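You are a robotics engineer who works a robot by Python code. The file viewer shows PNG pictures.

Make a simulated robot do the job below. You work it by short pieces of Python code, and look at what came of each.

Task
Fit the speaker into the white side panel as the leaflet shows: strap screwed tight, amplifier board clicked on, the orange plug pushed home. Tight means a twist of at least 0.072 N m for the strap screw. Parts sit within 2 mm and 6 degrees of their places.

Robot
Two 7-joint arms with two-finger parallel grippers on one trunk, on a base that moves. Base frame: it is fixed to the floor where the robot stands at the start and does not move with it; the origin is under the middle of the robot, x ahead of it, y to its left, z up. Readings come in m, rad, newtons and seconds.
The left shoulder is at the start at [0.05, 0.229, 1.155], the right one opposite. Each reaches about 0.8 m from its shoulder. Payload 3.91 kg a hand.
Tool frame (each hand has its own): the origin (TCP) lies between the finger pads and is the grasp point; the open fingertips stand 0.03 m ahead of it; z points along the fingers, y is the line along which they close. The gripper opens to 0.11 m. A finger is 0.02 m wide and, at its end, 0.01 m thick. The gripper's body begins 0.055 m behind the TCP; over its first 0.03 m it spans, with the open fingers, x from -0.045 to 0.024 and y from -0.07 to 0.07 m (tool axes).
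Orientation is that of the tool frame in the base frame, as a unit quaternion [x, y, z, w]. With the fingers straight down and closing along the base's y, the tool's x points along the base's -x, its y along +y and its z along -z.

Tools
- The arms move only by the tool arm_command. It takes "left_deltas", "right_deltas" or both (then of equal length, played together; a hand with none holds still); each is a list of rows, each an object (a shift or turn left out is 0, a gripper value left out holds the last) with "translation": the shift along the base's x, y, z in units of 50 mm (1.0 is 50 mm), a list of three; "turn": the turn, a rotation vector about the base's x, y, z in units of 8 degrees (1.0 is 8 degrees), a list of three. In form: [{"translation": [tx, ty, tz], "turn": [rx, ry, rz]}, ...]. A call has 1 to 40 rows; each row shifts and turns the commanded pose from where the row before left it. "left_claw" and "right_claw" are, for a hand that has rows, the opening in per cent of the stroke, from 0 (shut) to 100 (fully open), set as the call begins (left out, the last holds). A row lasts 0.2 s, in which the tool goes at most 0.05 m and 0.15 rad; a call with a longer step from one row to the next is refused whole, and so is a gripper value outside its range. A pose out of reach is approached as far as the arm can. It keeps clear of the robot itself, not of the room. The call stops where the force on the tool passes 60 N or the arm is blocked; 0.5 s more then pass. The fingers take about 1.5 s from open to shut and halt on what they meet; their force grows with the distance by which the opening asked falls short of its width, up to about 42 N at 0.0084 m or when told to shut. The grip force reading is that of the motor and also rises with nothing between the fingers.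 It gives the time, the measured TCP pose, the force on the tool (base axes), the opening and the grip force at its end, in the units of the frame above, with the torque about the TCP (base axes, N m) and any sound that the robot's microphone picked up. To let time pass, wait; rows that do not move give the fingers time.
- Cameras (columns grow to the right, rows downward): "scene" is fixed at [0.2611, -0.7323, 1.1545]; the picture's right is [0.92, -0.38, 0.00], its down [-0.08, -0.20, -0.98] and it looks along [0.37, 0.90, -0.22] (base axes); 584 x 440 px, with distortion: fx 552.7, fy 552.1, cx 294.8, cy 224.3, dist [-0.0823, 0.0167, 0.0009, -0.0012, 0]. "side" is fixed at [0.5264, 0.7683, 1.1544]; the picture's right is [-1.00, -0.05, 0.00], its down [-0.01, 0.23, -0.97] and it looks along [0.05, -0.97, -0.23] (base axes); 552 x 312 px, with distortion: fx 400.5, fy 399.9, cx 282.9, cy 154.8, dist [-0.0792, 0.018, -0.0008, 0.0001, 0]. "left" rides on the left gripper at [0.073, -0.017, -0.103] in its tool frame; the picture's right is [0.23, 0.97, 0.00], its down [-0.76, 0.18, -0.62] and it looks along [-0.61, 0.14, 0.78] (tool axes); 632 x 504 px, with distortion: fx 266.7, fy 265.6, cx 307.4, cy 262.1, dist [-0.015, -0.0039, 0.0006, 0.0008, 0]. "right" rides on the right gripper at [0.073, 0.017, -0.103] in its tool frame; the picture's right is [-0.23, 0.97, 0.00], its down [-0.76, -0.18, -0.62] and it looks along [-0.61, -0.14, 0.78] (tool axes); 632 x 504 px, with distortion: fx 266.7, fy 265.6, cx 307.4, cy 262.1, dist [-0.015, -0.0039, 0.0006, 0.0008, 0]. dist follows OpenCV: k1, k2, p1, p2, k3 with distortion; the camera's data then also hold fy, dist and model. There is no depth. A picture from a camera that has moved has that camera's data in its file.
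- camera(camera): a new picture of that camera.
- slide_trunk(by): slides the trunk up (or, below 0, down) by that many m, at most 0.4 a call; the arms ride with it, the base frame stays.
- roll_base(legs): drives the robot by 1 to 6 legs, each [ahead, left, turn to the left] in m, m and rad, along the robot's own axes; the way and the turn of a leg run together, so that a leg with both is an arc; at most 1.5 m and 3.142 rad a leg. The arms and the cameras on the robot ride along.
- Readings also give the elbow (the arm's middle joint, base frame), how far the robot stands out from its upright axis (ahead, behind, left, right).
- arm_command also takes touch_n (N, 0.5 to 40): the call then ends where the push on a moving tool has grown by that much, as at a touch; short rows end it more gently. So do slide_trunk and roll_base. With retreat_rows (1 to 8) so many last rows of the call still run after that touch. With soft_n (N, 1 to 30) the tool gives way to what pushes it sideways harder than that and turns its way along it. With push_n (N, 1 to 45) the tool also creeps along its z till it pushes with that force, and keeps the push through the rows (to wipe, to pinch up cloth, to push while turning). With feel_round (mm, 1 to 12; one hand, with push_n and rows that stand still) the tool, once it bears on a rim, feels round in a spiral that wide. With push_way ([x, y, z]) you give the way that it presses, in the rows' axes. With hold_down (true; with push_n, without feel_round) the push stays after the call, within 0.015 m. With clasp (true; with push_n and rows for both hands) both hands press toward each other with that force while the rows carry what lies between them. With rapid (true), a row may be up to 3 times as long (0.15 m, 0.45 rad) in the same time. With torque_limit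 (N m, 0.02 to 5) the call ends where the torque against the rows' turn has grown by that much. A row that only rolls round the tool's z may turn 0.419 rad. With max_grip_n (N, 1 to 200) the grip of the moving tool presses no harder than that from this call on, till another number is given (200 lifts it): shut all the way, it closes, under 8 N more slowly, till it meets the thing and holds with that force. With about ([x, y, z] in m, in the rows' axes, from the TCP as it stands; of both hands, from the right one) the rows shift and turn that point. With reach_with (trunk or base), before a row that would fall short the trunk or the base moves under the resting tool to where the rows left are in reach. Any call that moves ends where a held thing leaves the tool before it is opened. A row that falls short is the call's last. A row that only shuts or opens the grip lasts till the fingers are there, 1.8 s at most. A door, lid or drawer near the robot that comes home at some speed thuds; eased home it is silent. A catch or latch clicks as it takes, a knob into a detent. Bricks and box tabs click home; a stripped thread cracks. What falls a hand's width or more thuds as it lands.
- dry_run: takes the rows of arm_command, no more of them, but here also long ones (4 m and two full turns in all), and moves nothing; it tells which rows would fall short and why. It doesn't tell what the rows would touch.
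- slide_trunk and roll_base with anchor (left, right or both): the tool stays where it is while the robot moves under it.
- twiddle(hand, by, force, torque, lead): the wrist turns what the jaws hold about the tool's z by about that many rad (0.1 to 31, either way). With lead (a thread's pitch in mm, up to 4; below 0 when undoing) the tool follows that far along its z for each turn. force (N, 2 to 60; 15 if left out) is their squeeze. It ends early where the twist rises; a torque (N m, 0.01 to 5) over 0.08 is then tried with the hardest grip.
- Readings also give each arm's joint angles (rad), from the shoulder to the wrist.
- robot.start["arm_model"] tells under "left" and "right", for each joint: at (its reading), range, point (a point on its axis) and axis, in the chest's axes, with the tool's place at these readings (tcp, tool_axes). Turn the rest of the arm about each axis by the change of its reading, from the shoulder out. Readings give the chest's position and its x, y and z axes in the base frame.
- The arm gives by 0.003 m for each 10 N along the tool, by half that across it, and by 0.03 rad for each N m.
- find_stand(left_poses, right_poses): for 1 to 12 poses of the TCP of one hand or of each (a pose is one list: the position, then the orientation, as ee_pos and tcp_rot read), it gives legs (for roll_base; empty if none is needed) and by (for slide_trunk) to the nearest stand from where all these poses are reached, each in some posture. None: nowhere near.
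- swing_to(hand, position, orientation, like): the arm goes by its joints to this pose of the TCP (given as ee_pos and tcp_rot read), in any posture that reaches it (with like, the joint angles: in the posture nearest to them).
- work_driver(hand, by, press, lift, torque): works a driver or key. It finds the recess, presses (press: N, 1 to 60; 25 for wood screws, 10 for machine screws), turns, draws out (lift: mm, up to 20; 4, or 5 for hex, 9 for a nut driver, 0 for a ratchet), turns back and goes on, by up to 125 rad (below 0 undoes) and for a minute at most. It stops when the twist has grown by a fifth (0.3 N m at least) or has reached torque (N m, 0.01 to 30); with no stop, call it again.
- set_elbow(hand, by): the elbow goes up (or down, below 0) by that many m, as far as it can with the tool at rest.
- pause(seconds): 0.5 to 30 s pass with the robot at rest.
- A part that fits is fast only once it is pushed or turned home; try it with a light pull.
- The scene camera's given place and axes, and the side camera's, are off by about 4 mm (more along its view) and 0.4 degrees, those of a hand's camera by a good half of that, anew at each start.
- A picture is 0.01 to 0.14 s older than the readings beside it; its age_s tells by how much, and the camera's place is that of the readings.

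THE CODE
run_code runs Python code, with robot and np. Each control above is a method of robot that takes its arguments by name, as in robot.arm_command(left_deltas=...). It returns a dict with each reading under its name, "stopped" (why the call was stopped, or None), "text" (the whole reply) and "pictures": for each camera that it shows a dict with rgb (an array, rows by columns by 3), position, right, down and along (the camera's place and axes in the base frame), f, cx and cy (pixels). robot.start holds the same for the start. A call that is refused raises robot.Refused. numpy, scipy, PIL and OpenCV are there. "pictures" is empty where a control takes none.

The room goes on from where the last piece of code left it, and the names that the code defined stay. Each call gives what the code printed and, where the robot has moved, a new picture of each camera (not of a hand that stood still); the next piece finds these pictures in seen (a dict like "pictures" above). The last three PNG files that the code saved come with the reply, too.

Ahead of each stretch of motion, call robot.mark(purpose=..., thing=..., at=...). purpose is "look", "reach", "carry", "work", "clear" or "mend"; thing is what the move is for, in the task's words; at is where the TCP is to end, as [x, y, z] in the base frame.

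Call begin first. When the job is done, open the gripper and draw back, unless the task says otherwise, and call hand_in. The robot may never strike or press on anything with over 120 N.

Request:
begin()

```text
The code runs in /workdir/runs/start0.
clock: 0.0
left_ee_pos: [0.3871, 0.1545, 1.0836]
left_tcp_rot: [-0.001, 1.0, 0.0, 0.001]
left_wrist_force: [0.4, 0.0, 0.1]
left_torque: [-0.01, -0.02, -0.02]
left_gripper_width: 0.1101
left_finger_force: 0.1
left_joint angles: [1.955, 0.766, -1.625, 1.993, -1.23, 1.651, -1.908]
left_elbow: [0.2696, 0.4312, 1.2428]
right_ee_pos: [0.3234, -0.1408, 1.1483]
right_tcp_rot: [0.0, 1.0, 0.0, 0.0]
right_wrist_force: [-0.5, 0.9, -0.1]
right_torque: [0.01, -0.02, -0.01]
right_gripper_width: 0.1101
right_finger_force: 0.0
right_joint angles: [1.726, 0.675, -1.068, 2.093, -1.133, 2.011, -1.593]
right_elbow: [0.2987, -0.4094, 1.2036]
trunk travel left (down, up): [-0.375, 0.128]
robot x, y, heading: [-0.0018, -0.0006, 0.001]
stands out: [0.432, 0.295, 0.489, 0.479]
chest position: [-0.0002, 0.0012, 1.156]
chest axes: [[1.0, 0.0, 0.0], [0.0, 1.0, 0.0], [0.0, 0.0, 1.0]]
at 0 s; pictures: scene, right, left, side
```

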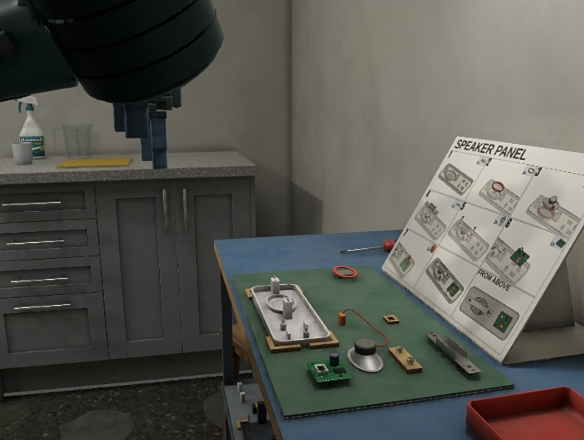

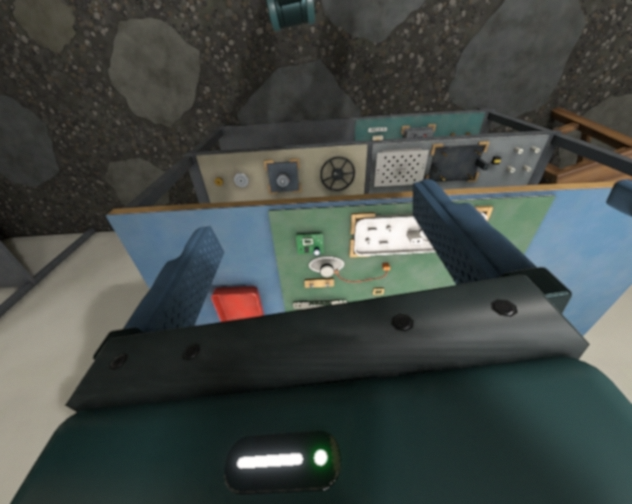

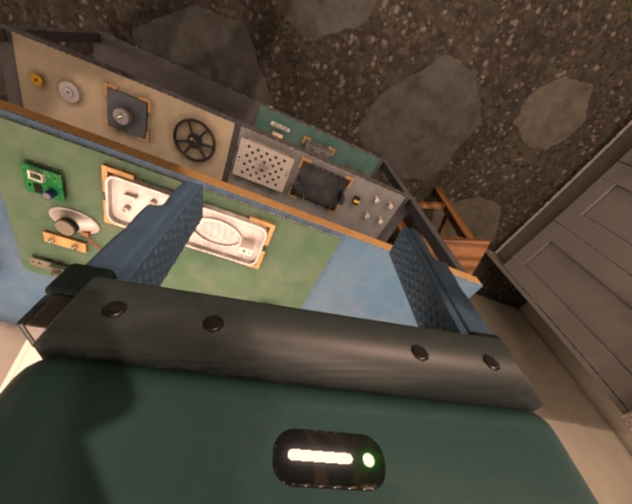

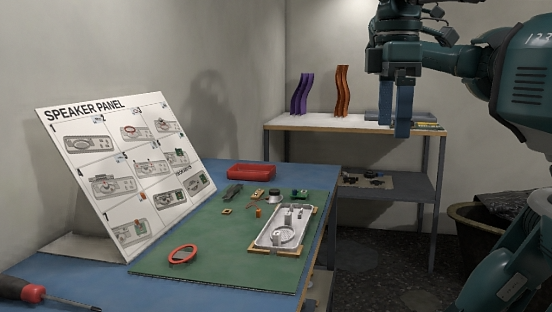

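```python
import cv2, os
from PIL import Image
print(robot.start.keys())
P=robot.start['pictures']
for k,v in P.items():
    print(k,{a:(b if a!='rgb' else b.shape) for a,b in v.items()})
def crop(img,x0,y0,x1,y1,s,name):
    c=img[y0:y1,x0:x1]
    c=cv2.resize(c,None,fx=s,fy=s,interpolation=cv2.INTER_CUBIC)
    Image.fromarray(c).save(name)
crop(P['scene']['rgb'],380,125,584,370,5,'a.png')
crop(P['side']['rgb'],25,85,225,270,6,'b.png')
crop(P['scene']['rgb'],230,230,510,420,5,'c.png')
print(robot.start['arm_model'])
```

```text
dict_keys(['stopped', 'text', 'clock', 'left_ee_pos', 'left_tcp_rot', 'left_wrist_force', 'left_torque', 'left_gripper_width', 'left_finger_force', 'left_joint angles', 'left_elbow', 'right_ee_pos', 'right_tcp_rot', 'right_wrist_force', 'right_torque', 'right_gripper_width', 'right_finger_force', 'right_joint angles', 'right_elbow', 'trunk travel left (down, up)', 'robot x, y, heading', 'stands out', 'chest position', 'chest axes', 'pictures', 'arm_model'])
scene {'position': array([ 0.2611, -0.7323,  1.1545]), 'right': array([ 0.924 , -0.3825,  0.    ]), 'down': array([-0.0845, -0.2041, -0.9753]), 'along': array([ 0.373 ,  0.9012, -0.2209]), 'f': 552.7, 'cx': 294.8, 'cy': 224.3, 'fy': 552.1, 'dist': array([-0.0823,  0.0167,  0.0009, -0.0012,  0.    ]), 'model': 'radial', 'age_s': 0.055, 'rgb': (440, 584, 3)}
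right {'position': array([ 0.2494, -0.1251,  1.2531]), 'right': array([0.2276, 0.9738, 0.0012]), 'down': array([ 0.7614, -0.1787,  0.6232]), 'along': array([ 0.6071, -0.1409, -0.782 ]), 'f': 266.7, 'cx': 307.4, 'cy': 262.1, 'fy': 265.6, 'dist': array([-0.015 , -0.0039,  0.0006,  0.0008,  0.    ]), 'model': 'radial', 'age_s': 0.054, 'rgb': (504, 632, 3)}
left {'position': array([0.3143, 0.1375, 1.1869]), 'right': array([-2.288e-01,  9.735e-01, -8.000e-04]), 'down': array([0.7609, 0.1794, 0.6237]), 'along': array([ 0.6072,  0.1421, -0.7817]), 'f': 266.7, 'cx': 307.4, 'cy': 262.1, 'fy': 265.6, 'dist': array([-0.015 , -0.0039,  0.0006,  0.0008,  0.    ]), 'model': 'radial', 'age_s': 0.03, 'rgb': (504, 632, 3)}
side {'position': array([0.5264, 0.7683, 1.1544]), 'right': array([-0.9988, -0.0496,  0.    ]), 'down': array([-0.0113,  0.2279, -0.9736]), 'along': array([ 0.0483, -0.9724, -0.2282]), 'f': 400.5, 'cx': 282.9, 'cy': 154.8, 'fy': 399.9, 'dist': array([-0.0792,  0.018 , -0.0008,  0.0001,  0.    ]), 'model': 'radial', 'age_s': 0.042, 'rgb': (312, 552, 3)}
{'left': {'at': [1.95547, 0.76603, -1.62403, 1.99247, -1.23133, 1.65143, -1.90712], 'range': [[-1.15192, 2.96706], [-0.40143, 2.56563], [-2.56563, 2.56563], [0.03491, 2.51327], [-2.86234, 2.86234], [-2.00713, 2.00713], [-3.00197, 3.00197]], 'point': [[0.05, 0.1646, 0.0], [0.05, 0.229, 0.0], [0.1121, 0.2935, 0.0252], [0.2703, 0.4295, 0.0881], [0.3196, 0.346, 0.1025], [0.387, 0.1542, 0.1191], [0.3871, 0.1541, 0.0641]], 'axis': [[0.0, -1.0, 0.0], [-0.3753, 0.0, 0.9269], [-0.668, -0.6933, -0.2705], [0.3405, 0.0384, -0.9395], [-0.3303, 0.9404, -0.0813], [0.9435, 0.3314, 0.001], [-0.0012, 0.0003, 1.0]], 'slides': [False, False, False, False, False, False, False], 'tcp': [0.3872, 0.1541, -0.0709], 'tool_axes': [[-1.0, -0.0016,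 -0.0012], [-0.0016, 1.0, -0.0003], [0.0012, -0.0003, -1.0]]}, 'right': {'at': [1.72613, 0.67597, -1.06744, 2.09213, -1.13237, 2.00992, -1.59349], 'range': [[-1.15192, 2.96706], [-0.40143, 2.56563], [-2.56563, 2.56563], [0.03491, 2.51327], [-2.86234, 2.86234], [-2.00713, 2.00713], [-3.00197, 3.00197]], 'point': [[0.05, -0.1646, 0.0], [0.05, -0.229, 0.0], [0.1217, -0.2872, 0.0112], [0.2983, -0.4093, 0.0486], [0.3183, -0.3265, 0.0973], [0.3226, -0.1421, 0.1843], [0.3226, -0.142, 0.1293]], 'axis': [[0.0, -1.0, 0.0], [0.1547, 0.0, -0.988], [0.7707, -0.6256, 0.1207], [-0.4337, -0.3764, 0.8187], [0.021, 0.9041, 0.4267], [-0.9997, 0.0234, -0.0004], [0.0004, 0.0017, -1.0]], 'slides': [False, False, False, False, False, False, False], 'tcp': [0.3227, -0.1418, -0.0057], 'tool_axes': [[-1.0, 0.0006, -0.0004], [0.0006, 1.0, 0.0017], [0.0004, 0.0017, -1.0]]}}
at 0 s; pictures: a.png, b.png, c.png
```

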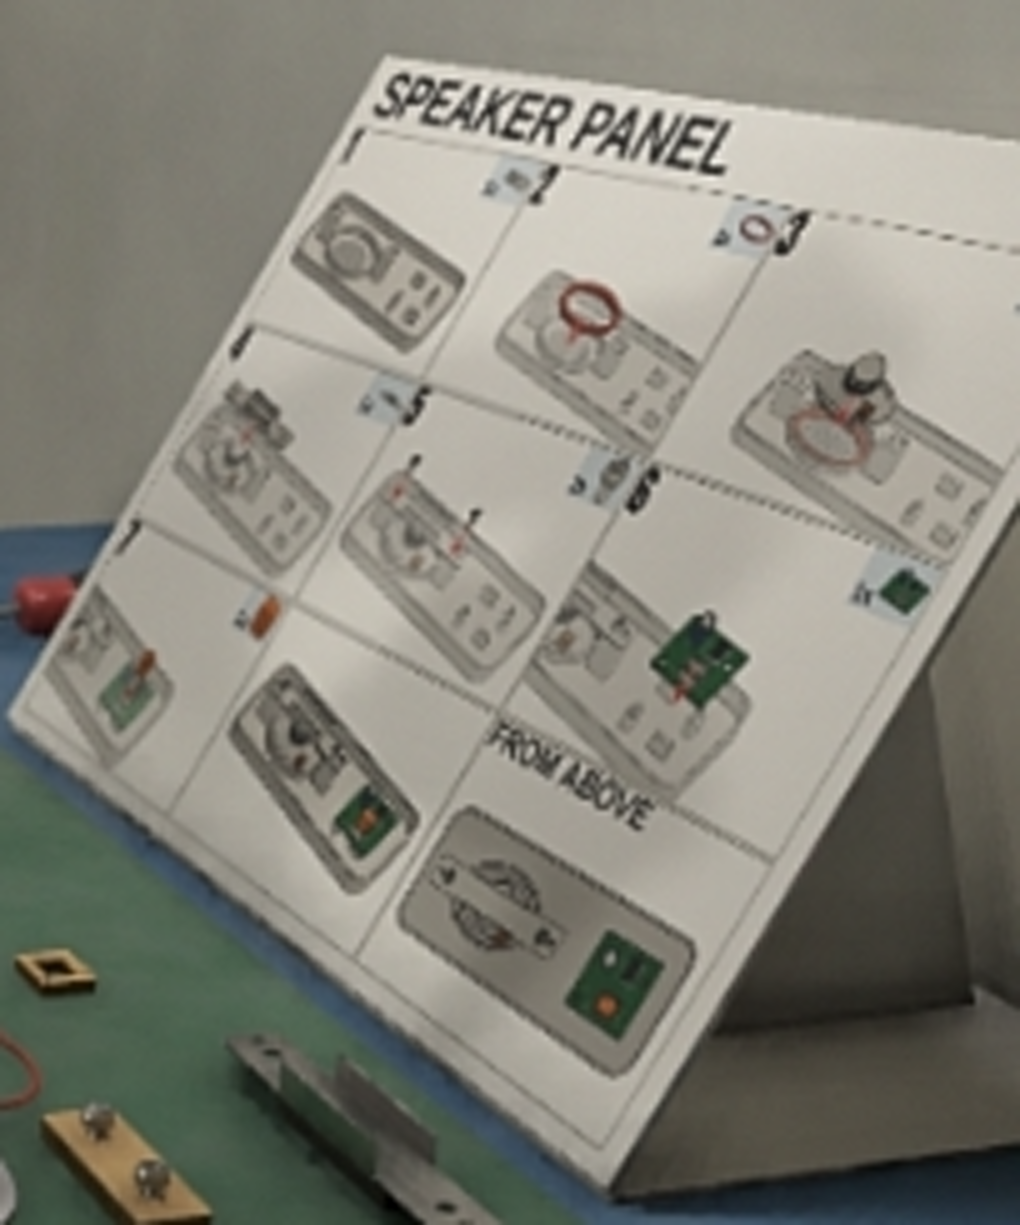

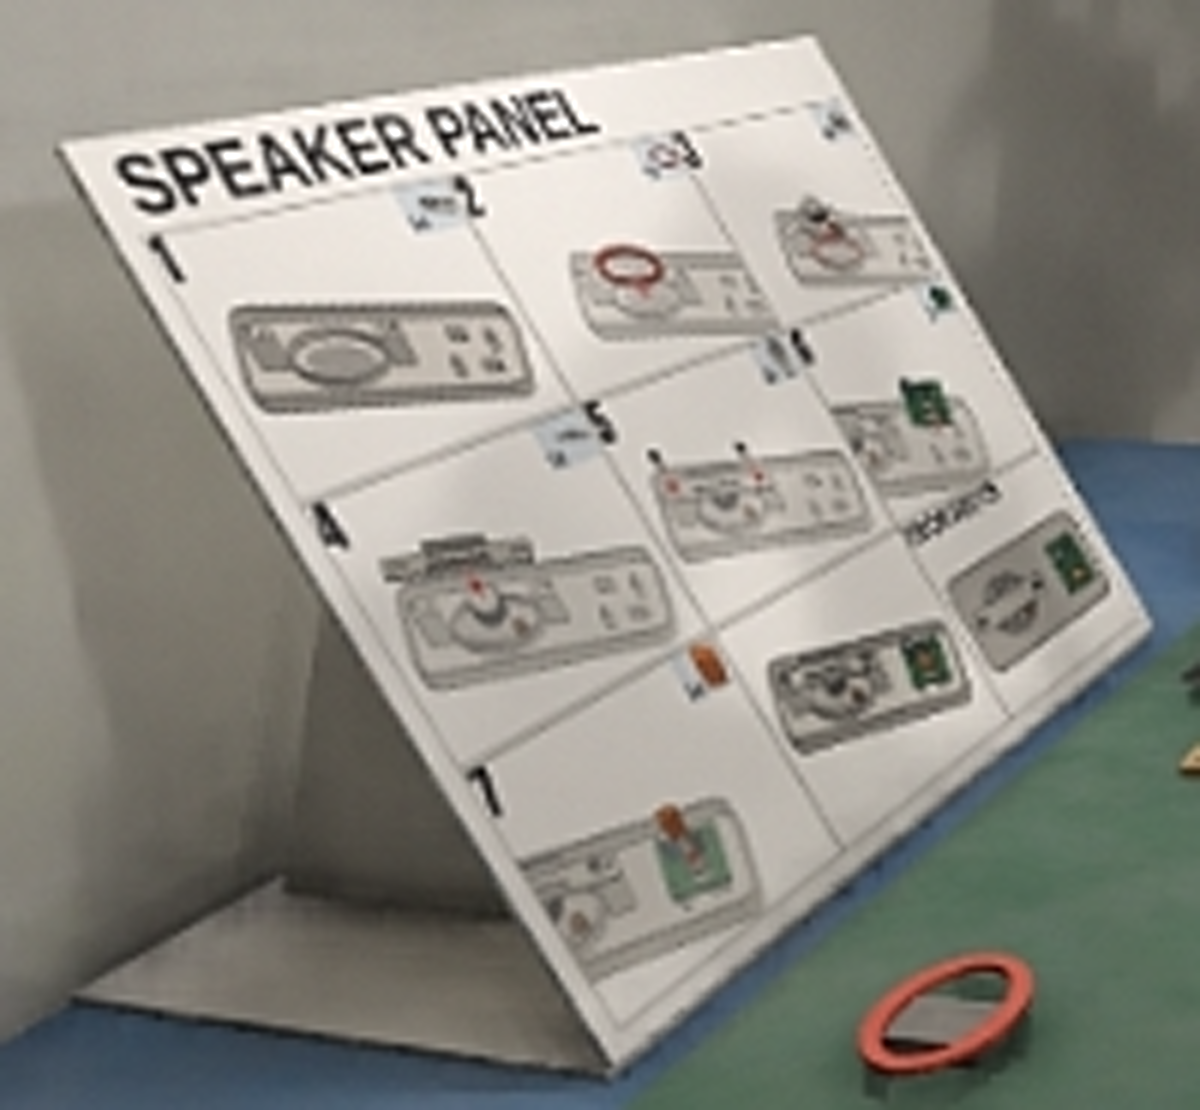

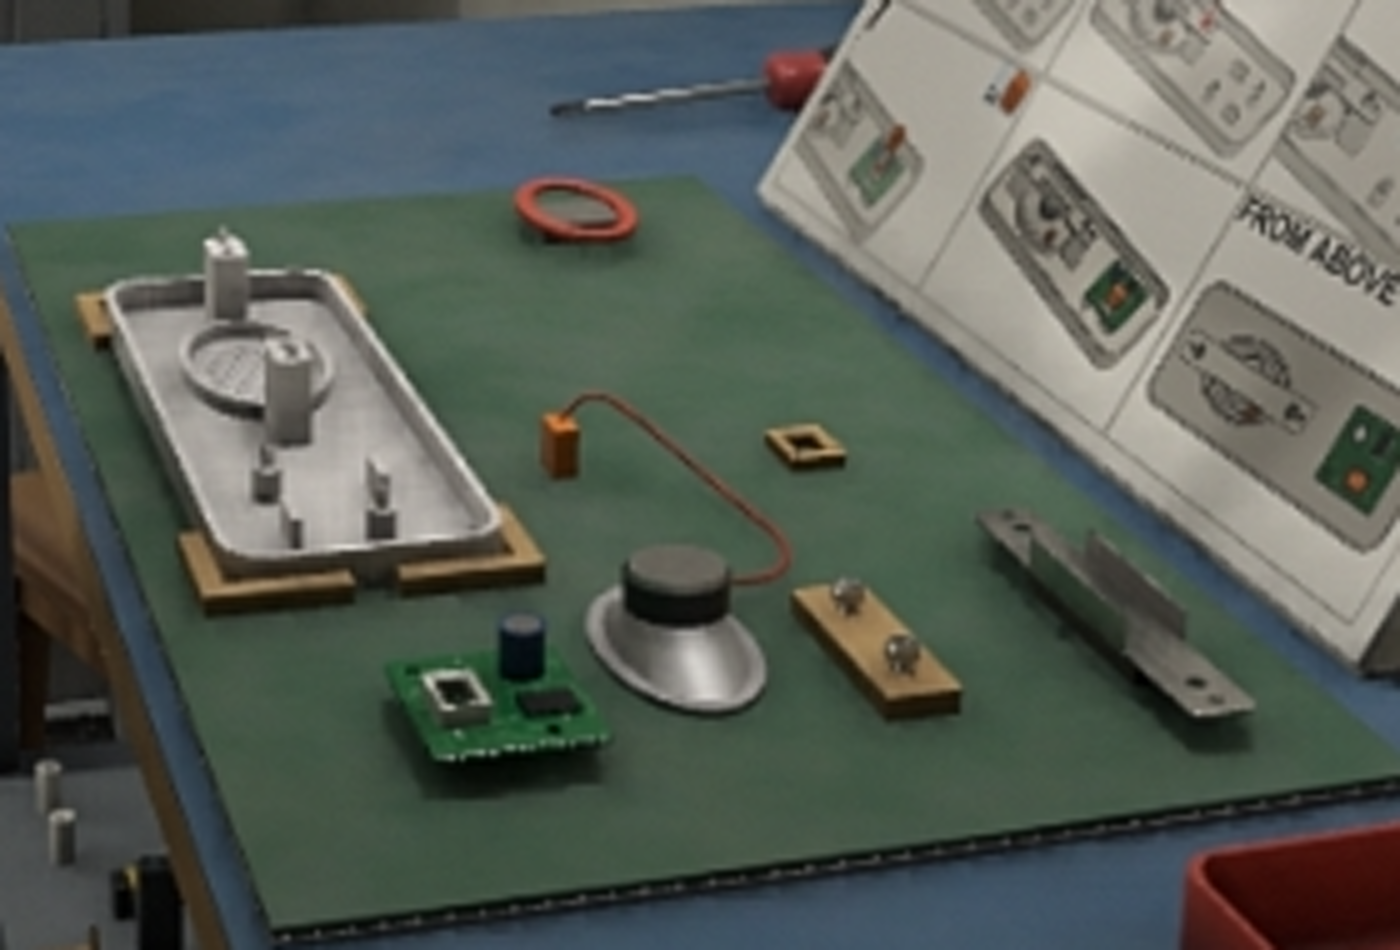

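```python
import time
def grab(cam,n=8):
    ims=[];d=None
    for i in range(n):
        r=robot.camera(camera=cam)
        d=r['pictures'][cam]
        ims.append(d['rgb'].astype(np.float32))
    d=dict(d); d['rgb']=np.clip(np.mean(ims,0)+.5,0,255).astype(np.uint8); d['f32']=np.mean(ims,0)
    return d
t=time.time()
S0={c:grab(c,10) for c in ['scene','side','left','right']}
print(time.time()-t)
r=robot.camera(camera='side'); print(r['text'])
def crop(img,x0,y0,x1,y1,s,name,gain=1.0,gamma=1.0):
    c=img[y0:y1,x0:x1].astype(np.float32)
    c=cv2.resize(c,None,fx=s,fy=s,interpolation=cv2.INTER_CUBIC)
    c=255*np.clip(c*gain/255,0,1)**gamma
    Image.fromarray(c.astype(np.uint8)).save(name)
crop(S0['side']['f32'],120,155,340,300,6,'a.png')
crop(S0['right']['f32'],260,185,500,320,6,'b.png')
crop(S0['left']['f32'],0,130,320,320,4,'c.png')
```

```text
26.699561595916748
taken
at 0 s; pictures: a.png, b.png, c.png
```

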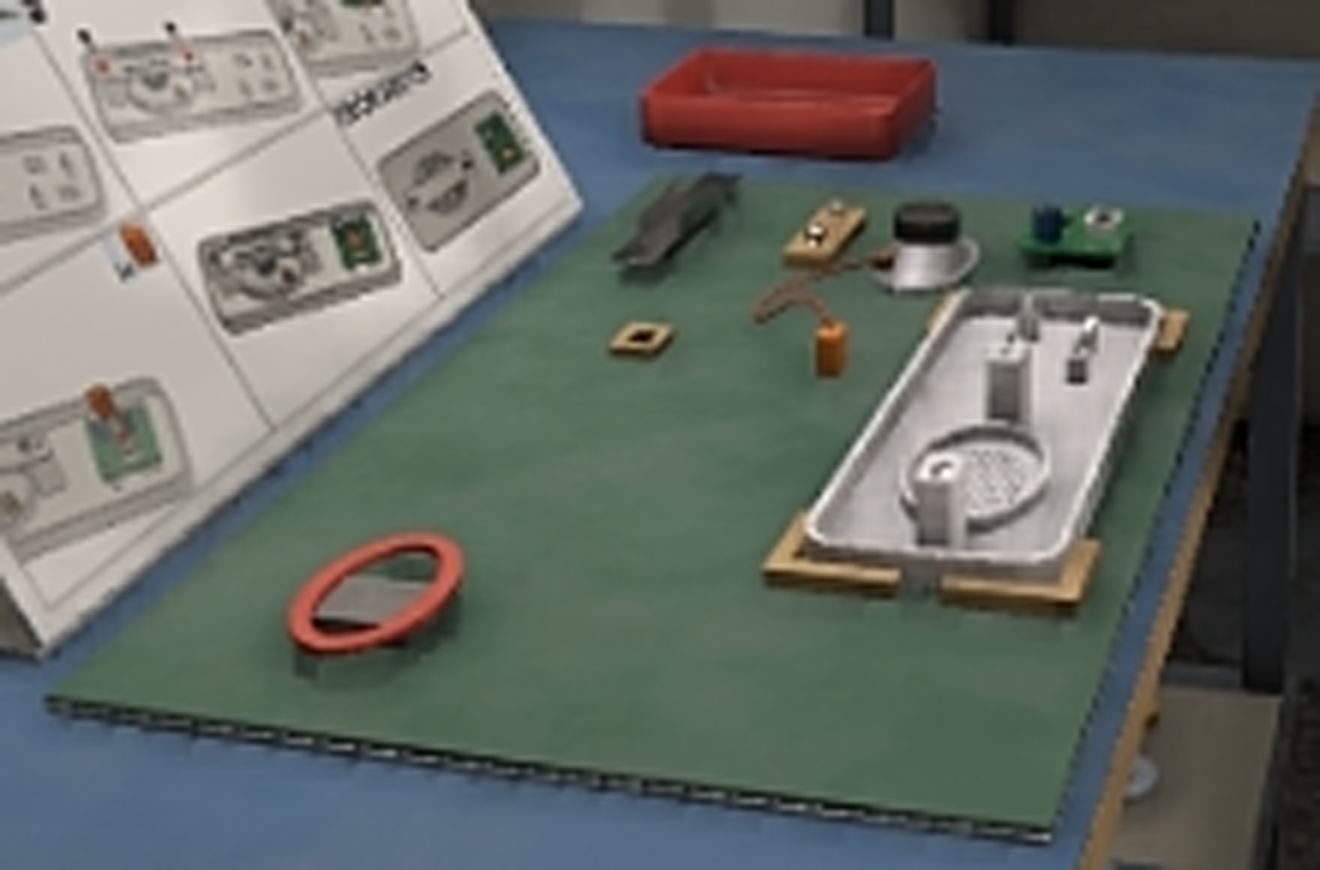

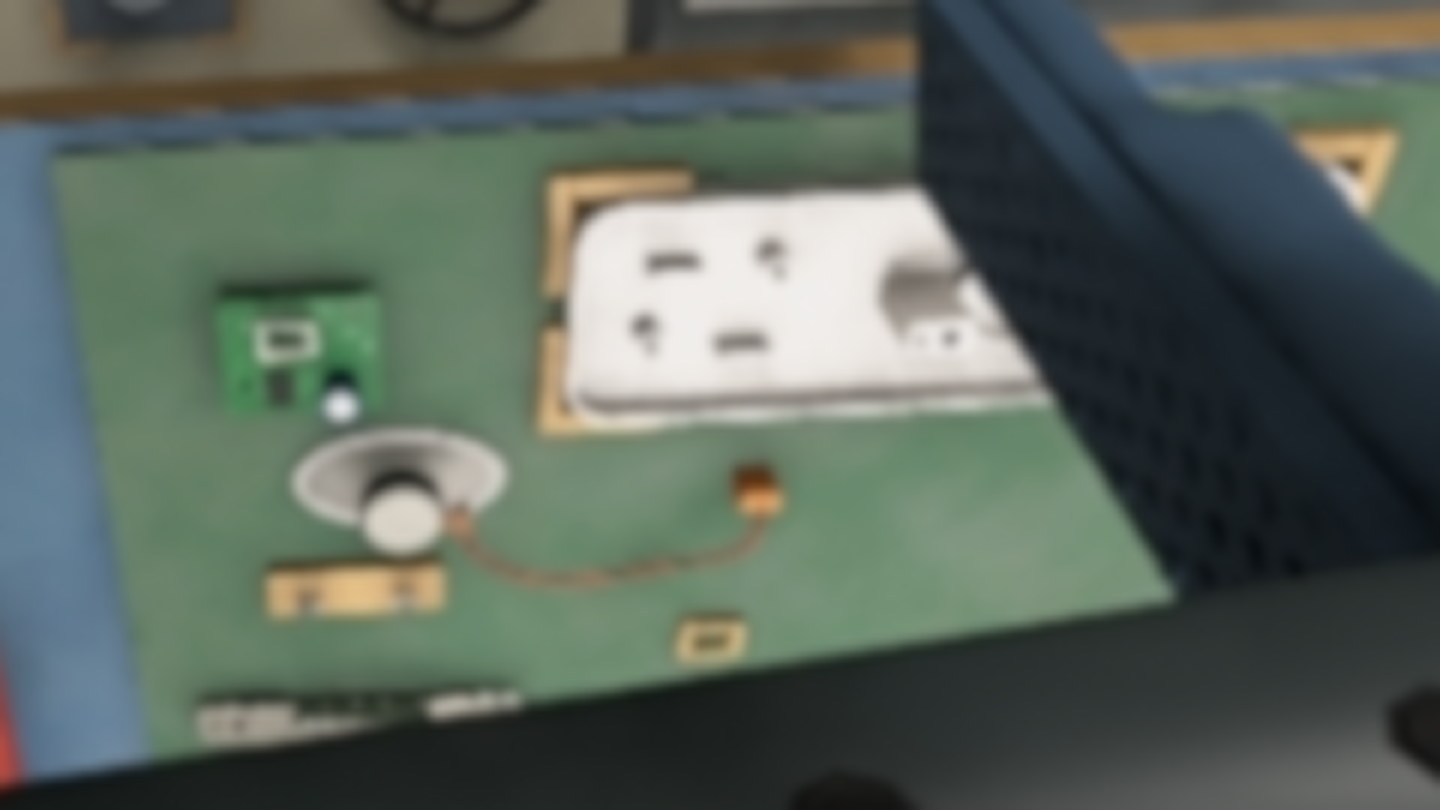

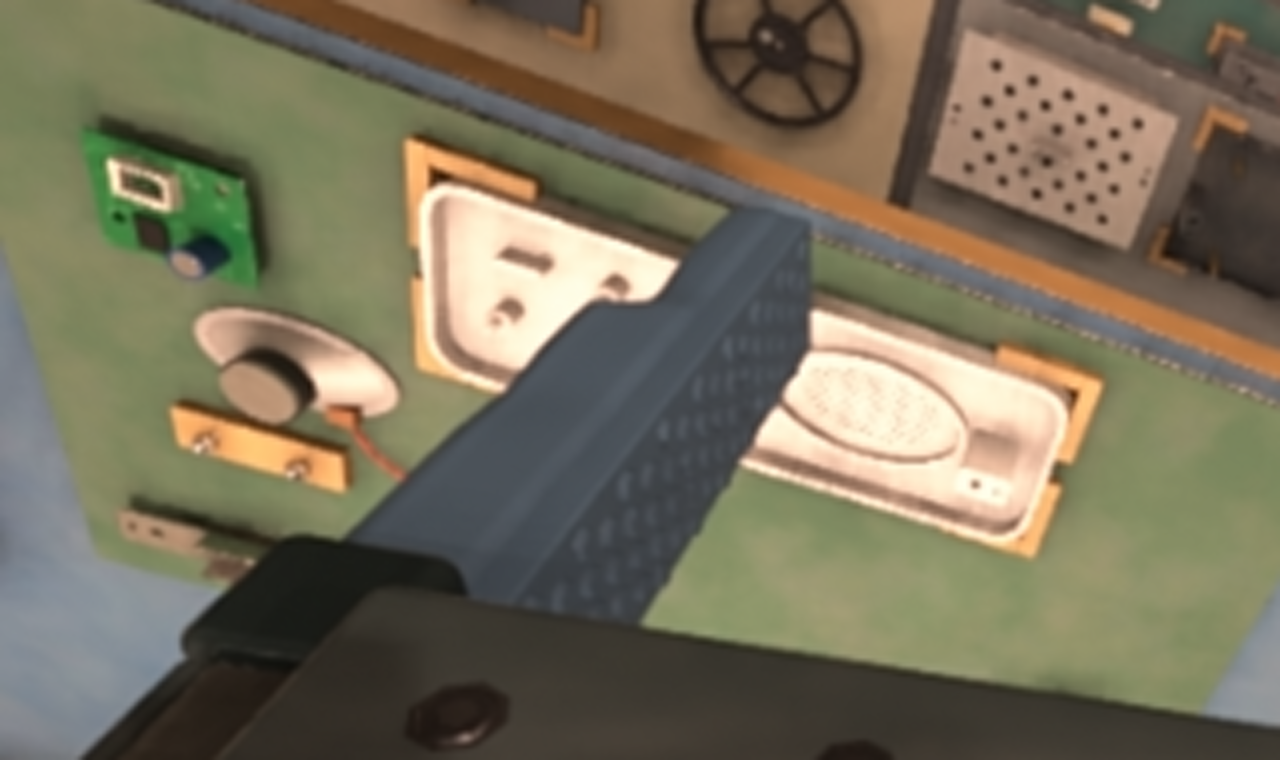

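```python
from scipy.spatial.transform import Rotation as Rot
from scipy.optimize import least_squares
np.set_printoptions(precision=4,suppress=True,linewidth=160)
def K(d): return np.array([[d['f'],0,d['cx']],[0,d.get('fy',d['f']),d['cy']],[0,0,1.]])
def Rm(d):
    M=np.array([d['right'],d['down'],d['along']],float)
    u,s,vt=np.linalg.svd(M); return u@vt
def proj(d,X):
    X=np.atleast_2d(np.array(X,float)); c=(X-d['position'])@Rm(d).T
    x=c[:,0]/c[:,2]; y=c[:,1]/c[:,2]; k1,k2,p1,p2,k3=d['dist']; r2=x*x+y*y
    rad=1+k1*r2+k2*r2*r2+k3*r2**3
    xd=x*rad+2*p1*x*y+p2*(r2+2*x*x); yd=y*rad+p1*(r2+2*y*y)+2*p2*x*y
    return np.c_[d['f']*xd+d['cx'],d['fy']*yd+d['cy']]
def ray(d,uv):
    p=cv2.undistortPoints(np.array(uv,float).reshape(-1,1,2),K(d),np.array(d['dist'],float)).reshape(-1,2)
    v=np.c_[p,np.ones(len(p))]@Rm(d)
    return v/np.linalg.norm(v,axis=1,keepdims=True)
def onz(d,uv,z):
    v=ray(d,uv); t=(z-d['position'][2])/v[:,2]
    o=d['position']+v*t[:,None]
    return o[0] if len(o)==1 else o
def tri(obs):
    A=np.zeros((3,3));b=np.zeros(3)
    for d,uv in obs:
        v=ray(d,uv)[0]; M=np.eye(3)-np.outer(v,v); A+=M; b+=M@d['position']
    X=np.linalg.solve(A,b)
    res=[np.round(proj(d,X)[0]-uv,1).tolist() for d,uv in obs]
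    return X,res
def sc(u,v): return (230+(u+.5)/5-.5,230+(v+.5)/5-.5)
def sd(u,v): return (120+(u+.5)/6-.5,155+(v+.5)/6-.5)
def rt(u,v): return (260+(u+.5)/6-.5,185+(v+.5)/6-.5)
def lf(u,v): return (0+(u+.5)/4-.5,130+(v+.5)/4-.5)
feat={
'mag':dict(scene=sc(677,567),side=sd(926,211),right=rt(402,518),left=lf(258,388)),
'cap':dict(scene=sc(522,624),side=sd(1048,208),right=rt(341,404),left=lf(189,262)),
'sock':dict(scene=sc(455,688),side=sd(1103,215),right=rt(287,340),left=lf(141,183)),
'plug':dict(scene=sc(560,420),side=sd(832,327),right=rt(760,498)),
'scr1':dict(scene=sc(903,648),side=sd(836,208),right=rt(310,603),left=lf(203,446)),
'scr2':dict(scene=sc(848,590),side=sd(815,232),right=rt(404,597),left=lf(296,471)),
'postL':dict(scene=sc(226,245),side=sd(938,468),left=lf(976,484)),
'postR':dict(scene=sc(288,345),side=sd(1008,352),right=rt(950,338)),
'holder':dict(scene=sc(805,440),side=sd(642,336),right=rt(711,640)),
'matNR':dict(scene=sc(272,930),side=sd(1258,218),right=rt(53,155)),
'matNL':dict(scene=sc(10,225),side=sd(1053,830)),
'matFL':dict(scene=sc(697,176),side=sd(47,697)),
'gask':dict(scene=sc(577,208),side=sd(377,590)),
'nestNR':dict(scene=sc(205,598),side=sd(1190,312),right=rt(548,178),left=lf(405,141)),
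'nestFR':dict(scene=sc(545,560),right=rt(540,434)),
'nestNL':dict(scene=sc(78,295),side=sd(1082,600),right=rt(1397,131),left=lf(1105,379)),
'nestFL':dict(side=sd(765,568),left=lf(1035,556)),
}
for k,f in feat.items():
    X,res=tri([(S0[c],uv) for c,uv in f.items()]); print(k,X,res)
```

```text
mag [ 0.5933 -0.1659  0.8497] [[0.6, 1.6], [0.6, -1.2], [-0.0, 0.1], [2.3, 0.5]]
cap [ 0.5441 -0.1758  0.8481] [[0.4, 1.3], [0.4, -1.0], [0.1, 0.2], [1.8, 0.3]]
sock [ 0.5209 -0.1879  0.8414] [[0.8, 1.2], [0.6, -0.9], [0.1, 0.1], [2.2, 0.5]]
plug [ 0.6201 -0.0473  0.8419] [[-0.0, 1.2], [0.2, -0.4], [0.6, 0.5]]
scr1 [ 0.6356 -0.2065  0.8378] [[0.7, 1.2], [0.3, -1.4], [-0.0, 0.2], [2.6, -0.6]]
scr2 [ 0.6407 -0.1732  0.8378] [[0.6, 1.4], [0.3, -1.3], [0.1, 0.3], [2.2, -0.5]]
postL [0.5709 0.1    0.8566] [[1.0, 1.7], [0.7, -1.9], [1.9, 0.2]]
postR [0.5551 0.0085 0.856 ] [[-0.0, 1.0], [-0.2, -0.7], [0.6, -0.2]]
holder [ 0.6943 -0.066   0.8305] [[0.1, 1.2], [-0.1, -0.8], [0.6, -0.1]]
matNR [ 0.4528 -0.2417  0.8227] [[0.9, 1.9], [0.5, -0.7], [1.1, 0.2]]
matNL [0.5353 0.25   0.8257] [[-0.5, 0.2], [-0.7, -0.3]]
matFL [0.8092 0.2017 0.8257] [[-0.6, 0.7], [-0.8, -0.9]]
gask [0.7301 0.1546 0.8363] [[-0.5, 0.5], [-0.5, -0.5]]
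nestNR [ 0.4889 -0.1012  0.8322] [[0.7, 1.3], [0.1, -1.4], [0.2, 0.4], [2.1, -0.9]]
nestFR [ 0.5802 -0.1164  0.8351] [[-0.0, 0.0], [0.0, 0.0]]
nestNL [0.5284 0.14   0.8327] [[-0.4, 0.9], [-0.1, -1.0], [-0.6, 0.4], [1.2, 0.3]]
nestFL [0.623  0.1227 0.8308] [[-0.5, -0.5], [0.3, -0.7]]
at 0 s; pictures: none, as the robot has not moved
```

```python
def la(u,v): return (380+(u+.5)/5-.5,125+(v+.5)/5-.5)
def lb(u,v): return (25+(u+.5)/6-.5,85+(v+.5)/6-.5)
TL,r1=tri([(S0['scene'],la(385,57)),(S0['side'],lb(57,143))])
BL,r2=tri([(S0['scene'],la(8,715)),(S0['side'],lb(615,1075))])
BR,r3=tri([(S0['scene'],la(610,1192)),(S0['side'],lb(1152,625))])
print(TL,BL,BR,r1,r2,r3)
def rect(d,O,U,V,W,H):
    uu,vv=np.meshgrid(np.linspace(0,1,W),np.linspace(0,1,H))
    X=O+uu.reshape(-1,1)*U+vv.reshape(-1,1)*V
    p=proj(d,X).astype(np.float32)
    return cv2.remap(d['f32'],p[:,0].reshape(H,W),p[:,1].reshape(H,W),cv2.INTER_CUBIC)
print(np.linalg.norm(BR-BL),np.linalg.norm(BL-TL))
a=rect(S0['scene'],TL,BR-BL,BL-TL,1500,1100); Image.fromarray(np.clip(a*1.2,0,255).astype(np.uint8)).save('a.png')
a=rect(S0['side'],TL,BR-BL,BL-TL,1500,1100); Image.fromarray(np.clip(a*1.1,0,255).astype(np.uint8)).save('b.png')
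print('driver tip',tri([(S0['scene'],sc(552,110)),(S0['side'],(101,310))]))
print('driver neck',tri([(S0['scene'],sc(767,83)),(S0['side'],(45,295))]))
for z in (0.0,0.1,0.2): print('wheel',onz(S0['right'],(292,28),z))
print('table corner R',onz(S0['right'],(110,215),0.82), 'L',onz(S0['left'],(480,287),0.82))
crop(S0['scene']['f32'],375,335,430,380,20,'c.png',1.3)
```

```text
[0.9686 0.148  1.0847] [0.8217 0.1759 0.8248] [ 0.7542 -0.2384  0.8237] [[-0.2, 1.1], [-0.3, -1.3]] [[-0.9, 1.1], [-1.1, -1.3]] [[-0.5, 0.6], [-0.3, -0.3]]
0.41978827962447035 0.29973496794187854
driver tip (array([0.7994, 0.3111, 0.8268]), [[-0.5, 0.5], [-0.8, -0.8]])
driver neck (array([0.8953, 0.2904, 0.8328]), [[-0.8, 1.2], [-1.3, -1.8]])
wheel [ 0.1666 -0.1611  0.    ]
wheel [ 0.1732 -0.1583  0.1   ]
wheel [ 0.1798 -0.1554  0.2   ]
table corner R [ 0.3944 -0.5309  0.82  ] L [0.583  0.5393 0.82  ]
at 0 s; pictures: a.png, b.png, c.png
```

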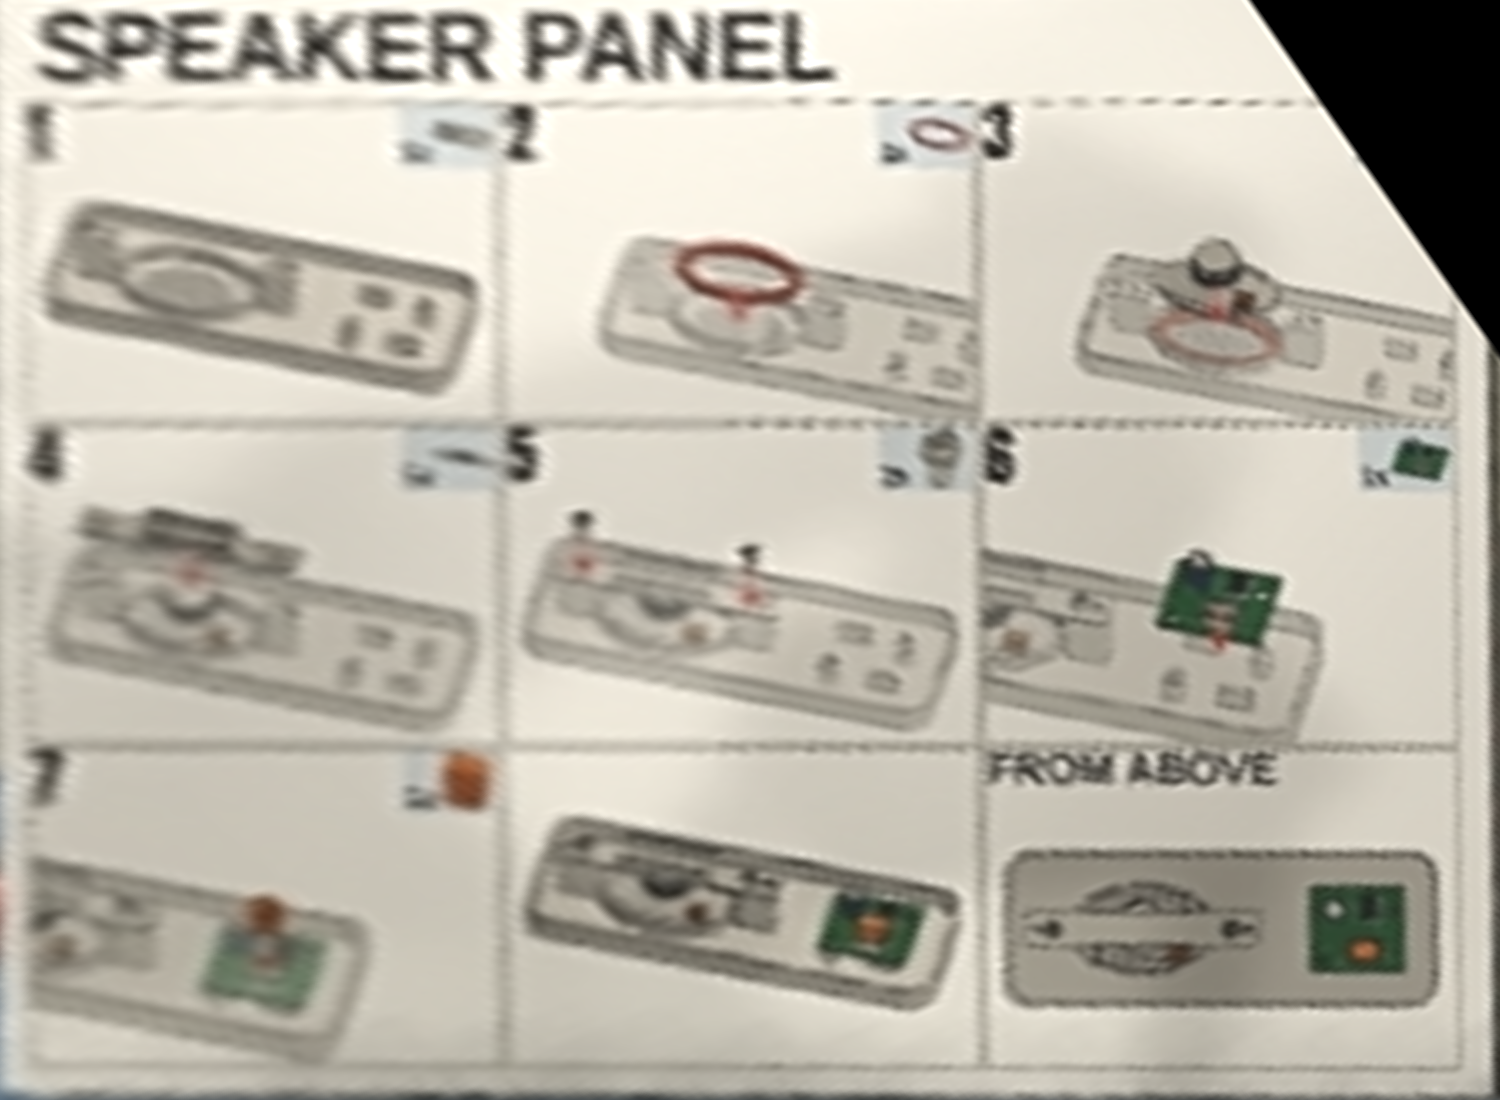

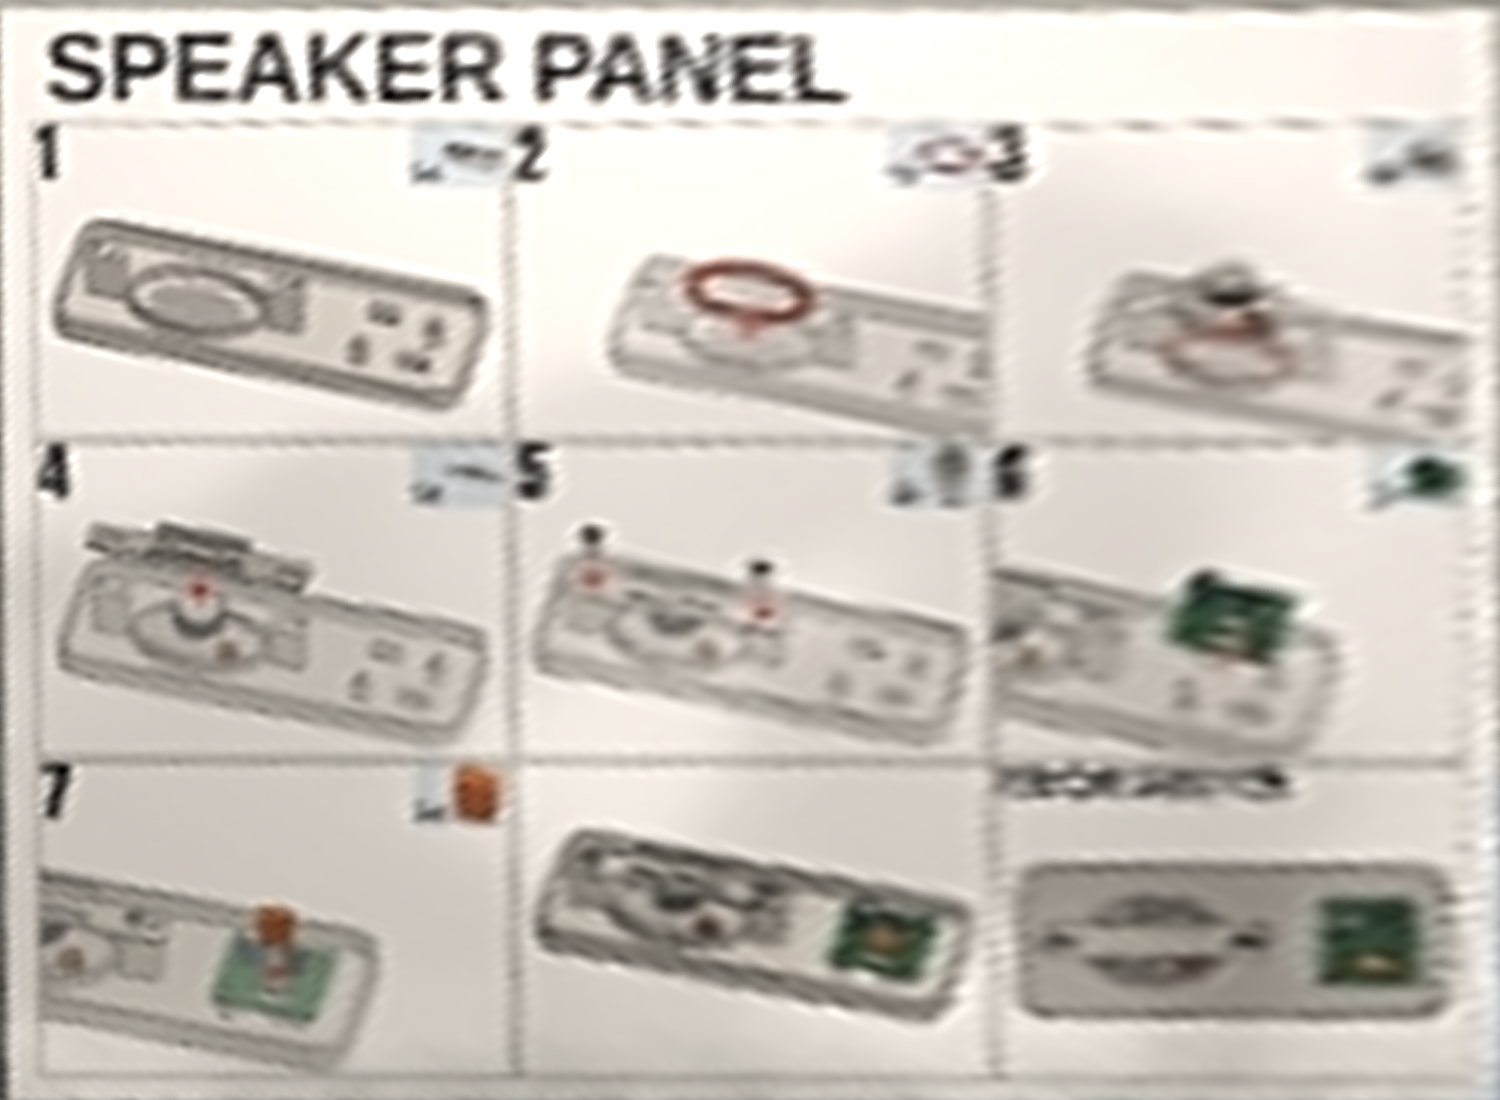

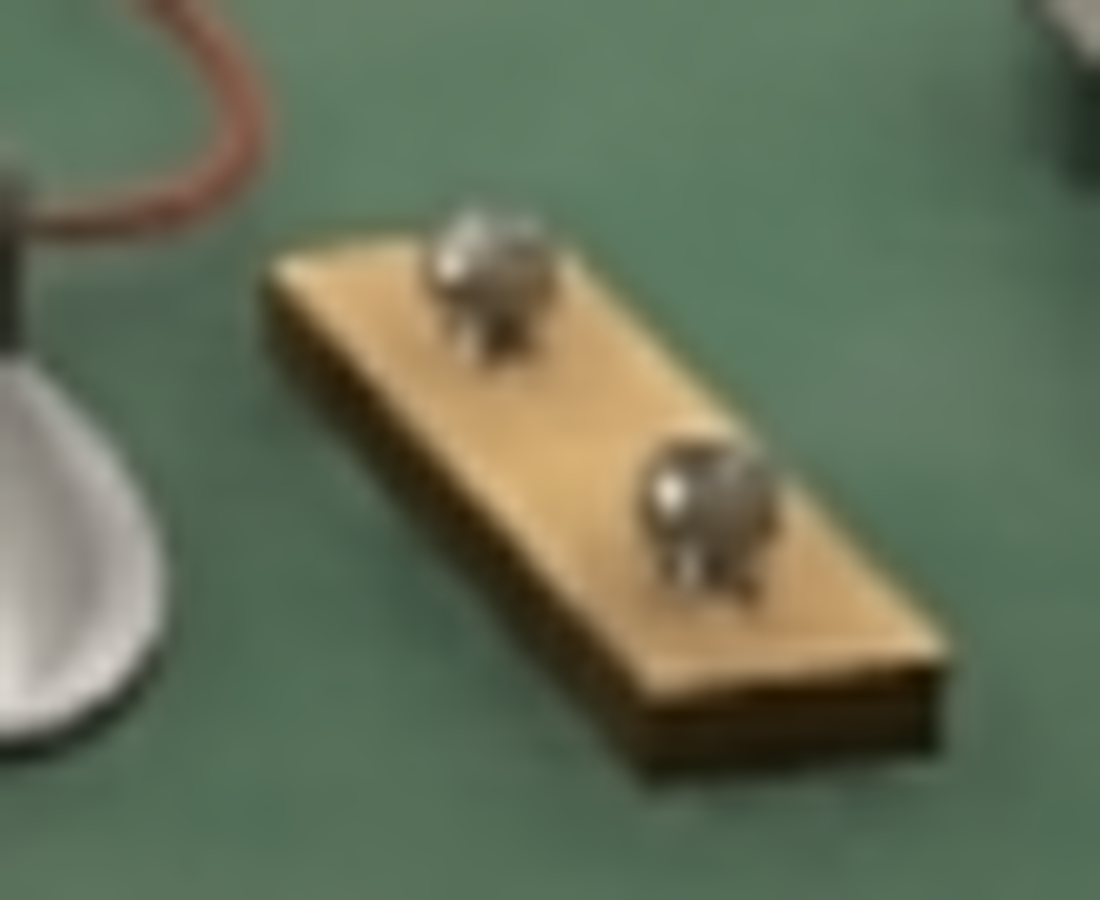

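```python
AM=robot.start['arm_model']
def fk(hand,q):
    m=AM[hand]; R=np.eye(3); t=np.zeros(3); pts=[]
    for i in range(7):
        p=np.array(m['point'][i]); a=np.array(m['axis'][i]); a=a/np.linalg.norm(a)
        pts.append(R@p+t)
        Ri=Rot.from_rotvec(a*(q[i]-m['at'][i])).as_matrix()
        t=t+R@(p-Ri@p); R=R@Ri
    return R@np.array(m['tcp'])+t, R@np.array(m['tool_axes']).T, pts
R0=np.diag([-1.,1,-1])
def Rz(a): return Rot.from_rotvec([0,0,a]).as_matrix()
def Rdown(psi): return Rz(psi)@R0
def ik(hand,p,R,q0):
    rg=np.array(AM[hand]['range']); q0=np.clip(q0,rg[:,0]+.03,rg[:,1]-.03)
    def f(q):
        pp,RR,_=fk(hand,q)
        return np.r_[(pp-p)*100,Rot.from_matrix(RR@R.T).as_rotvec()*30,(q-q0)*0.05]
    s=least_squares(f,q0,bounds=(rg[:,0]+.02,rg[:,1]-.02))
    return s.x,np.linalg.norm(s.fun[:6])
TH=np.radians(-9.5); O=np.array([0.563,0.054,0.0])
def W(x,y,z=0): return O+Rz(TH)@np.array([x,y,z])
def Pn(X): return (np.array(X)-O)@Rz(TH)
def sc_(u,v): return sc(u,v)
print('strap',tri([(S0['scene'],sc(1197,683)),(S0['side'],sd(718,181)),(S0['left'],lf(157,531))]), tri([(S0['scene'],sc(1020,527)),(S0['side'],sd(640,250))]))
for base in [(-0.346,-0.27),(-0.346,-0.22)]:
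  for hz in (1.156,1.22):
    print(base,hz)
    q=np.array(AM['left']['at'])
    for nm,(x,y,z,psi) in dict(over=(0.1,0.05,0.98,45),gask=(0.148,0.127,0.862,90),seat=(0,0,0.86,90),spk0=(0.03,-0.1,0.95,135),spk=(0.066,-0.212,0.87,180),seat2=(0,0,0.875,10),strap=(0.196,-0.25,0.865,90),scr=(0.115,-0.245,0.865,90),post=(0,0.046,0.89,90),board=(0.01,-0.243,0.86,90),plug=(0.073,-0.09,0.862,90)).items():
        q,e=ik('left',np.array([x-base[0],y-base[1],z-hz]),Rdown(np.radians(psi)),q)
        print('  ',nm,np.round(q,2),round(e,3))
for uv in [(458,305),(492,120),(470,270)]:
    v=ray(S0['side'],uv)[0]
    for yy in (0.12,0.0):
        t=(yy-S0['side']['position'][1])/v[1]; print(uv,S0['side']['position']+t*v)
```

```text
strap (array([ 0.6934, -0.2474,  0.8352]), [[0.1, 1.4], [0.1, -1.0], [1.6, -0.1]]) (array([ 0.7111, -0.1494,  0.8343]), [[-0.6, 0.6], [-0.3, -0.4]])
(-0.346, -0.27) 1.156
   over [ 1.79  1.11 -1.81  1.82 -1.48  1.51 -1.66] 0.0
   gask [ 1.56  1.04 -1.89  1.43 -1.53  1.24 -1.18] 0.0
   seat [ 1.53  1.17 -1.92  2.18 -1.81  1.27 -0.52] 0.0
   spk0 [ 1.69  0.85 -1.77  2.13 -1.56  1.44  0.48] 0.0
   spk [ 1.49  0.43 -1.79  1.8  -1.7   1.35  1.38] 0.0
   seat2 [ 1.65  1.17 -2.    2.2  -1.76  1.27 -1.92] 0.001
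   strap [ 1.49  0.12 -1.8   1.08 -1.53  1.33 -0.61] 0.0
   scr [ 1.52  0.27 -1.83  1.52 -1.6   1.3  -0.31] 0.0
   post [ 1.59  1.33 -1.87  2.18 -1.73  1.34 -0.7 ] 0.0
   board [ 1.43  0.36 -1.78  1.92 -1.78  1.38  0.02] 0.0
   plug [ 1.47  0.79 -1.79  1.9  -1.73  1.32 -0.43] 0.0
(-0.346, -0.27) 1.22
   over [ 1.68  1.09 -1.87  1.81 -1.57  1.37 -1.65] 0.0
   gask [ 1.42  0.98 -1.91  1.34 -1.55  1.11 -1.2 ] 0.0
   seat [ 1.36  1.11 -1.94  2.08 -1.95  1.14 -0.5 ] 0.0
   spk0 [ 1.5   0.84 -1.76  2.09 -1.74  1.38  0.49] 0.0
   spk [ 1.28  0.42 -1.73  1.71 -1.88  1.34  1.35] 0.0
   seat2 [ 1.53  1.1  -2.09  2.11 -1.89  1.11 -1.88] 0.001
   strap [ 1.37  0.08 -1.82  0.96 -1.59  1.24 -0.66] 0.0
   scr [ 1.39  0.24 -1.86  1.43 -1.7   1.22 -0.34] 0.0
   post [ 1.46  1.26 -1.95  2.1  -1.86  1.18 -0.67] 0.0
   board [ 1.3   0.34 -1.83  1.83 -1.92  1.31 -0.01] 0.0
   plug [ 1.35  0.75 -1.84  1.81 -1.84  1.21 -0.44] 0.0
(-0.346, -0.22) 1.156
   over [ 1.79  1.   -1.8   1.85 -1.47  1.49 -1.52] 0.0
   gask [ 1.56  0.98 -1.89  1.51 -1.56  1.24 -1.03] 0.0
   seat [ 1.52  1.01 -1.91  2.19 -1.82  1.28 -0.35] 0.0
   spk0 [ 1.68  0.68 -1.75  2.08 -1.55  1.43  0.6 ] 0.0
   spk [ 1.49  0.28 -1.78  1.69 -1.68  1.35  1.43] 0.0
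   seat2 [ 1.7   0.99 -2.06  2.21 -1.75  1.23 -1.73] 0.001
   strap [ 1.5  -0.04 -1.84  0.91 -1.47  1.32 -0.62] 0.0
   scr [ 1.55  0.11 -1.87  1.39 -1.54  1.27 -0.29] 0.0
   post [ 1.67  1.17 -1.97  2.22 -1.73  1.3  -0.51] 0.0
   board [ 1.49  0.19 -1.83  1.8  -1.72  1.33  0.07] 0.0
   plug [ 1.54  0.63 -1.87  1.86 -1.69  1.28 -0.32] 0.0
(-0.346, -0.22) 1.22
   over [ 1.67  0.99 -1.86  1.84 -1.57  1.36 -1.51] 0.0
   gask [ 1.43  0.92 -1.9   1.42 -1.59  1.12 -1.05] 0.0
   seat [ 1.35  0.96 -1.93  2.09 -1.97  1.18 -0.34] 0.0
   spk0 [ 1.47  0.67 -1.73  2.04 -1.74  1.41  0.6 ] 0.0
   spk [ 1.27  0.27 -1.72  1.6  -1.87  1.36  1.39] 0.0
   seat2 [ 1.6   0.91 -2.18  2.12 -1.88  1.07 -1.69] 0.001
   strap [ 1.37 -0.1  -1.86  0.77 -1.52  1.24 -0.68] 0.0
   scr [ 1.42  0.08 -1.91  1.3  -1.62  1.19 -0.31] 0.0
   post [ 1.55  1.11 -2.06  2.13 -1.87  1.15 -0.48] 0.0
   board [ 1.36  0.17 -1.89  1.71 -1.84  1.26  0.05] 0.0
   plug [ 1.42  0.59 -1.93  1.77 -1.8   1.17 -0.32] 0.0
(458, 305) [0.2373 0.12   0.7226]
(458, 305) [0.1837 0.     0.6426]
(492, 120) [0.2188 0.12   1.0642]
(492, 120) [0.1619 0.     1.0475]
(470, 270) [0.2243 0.12   0.7945]
(470, 270) [0.1683 0.     0.7278]
at 0 s; pictures: none, as the robot has not moved
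```

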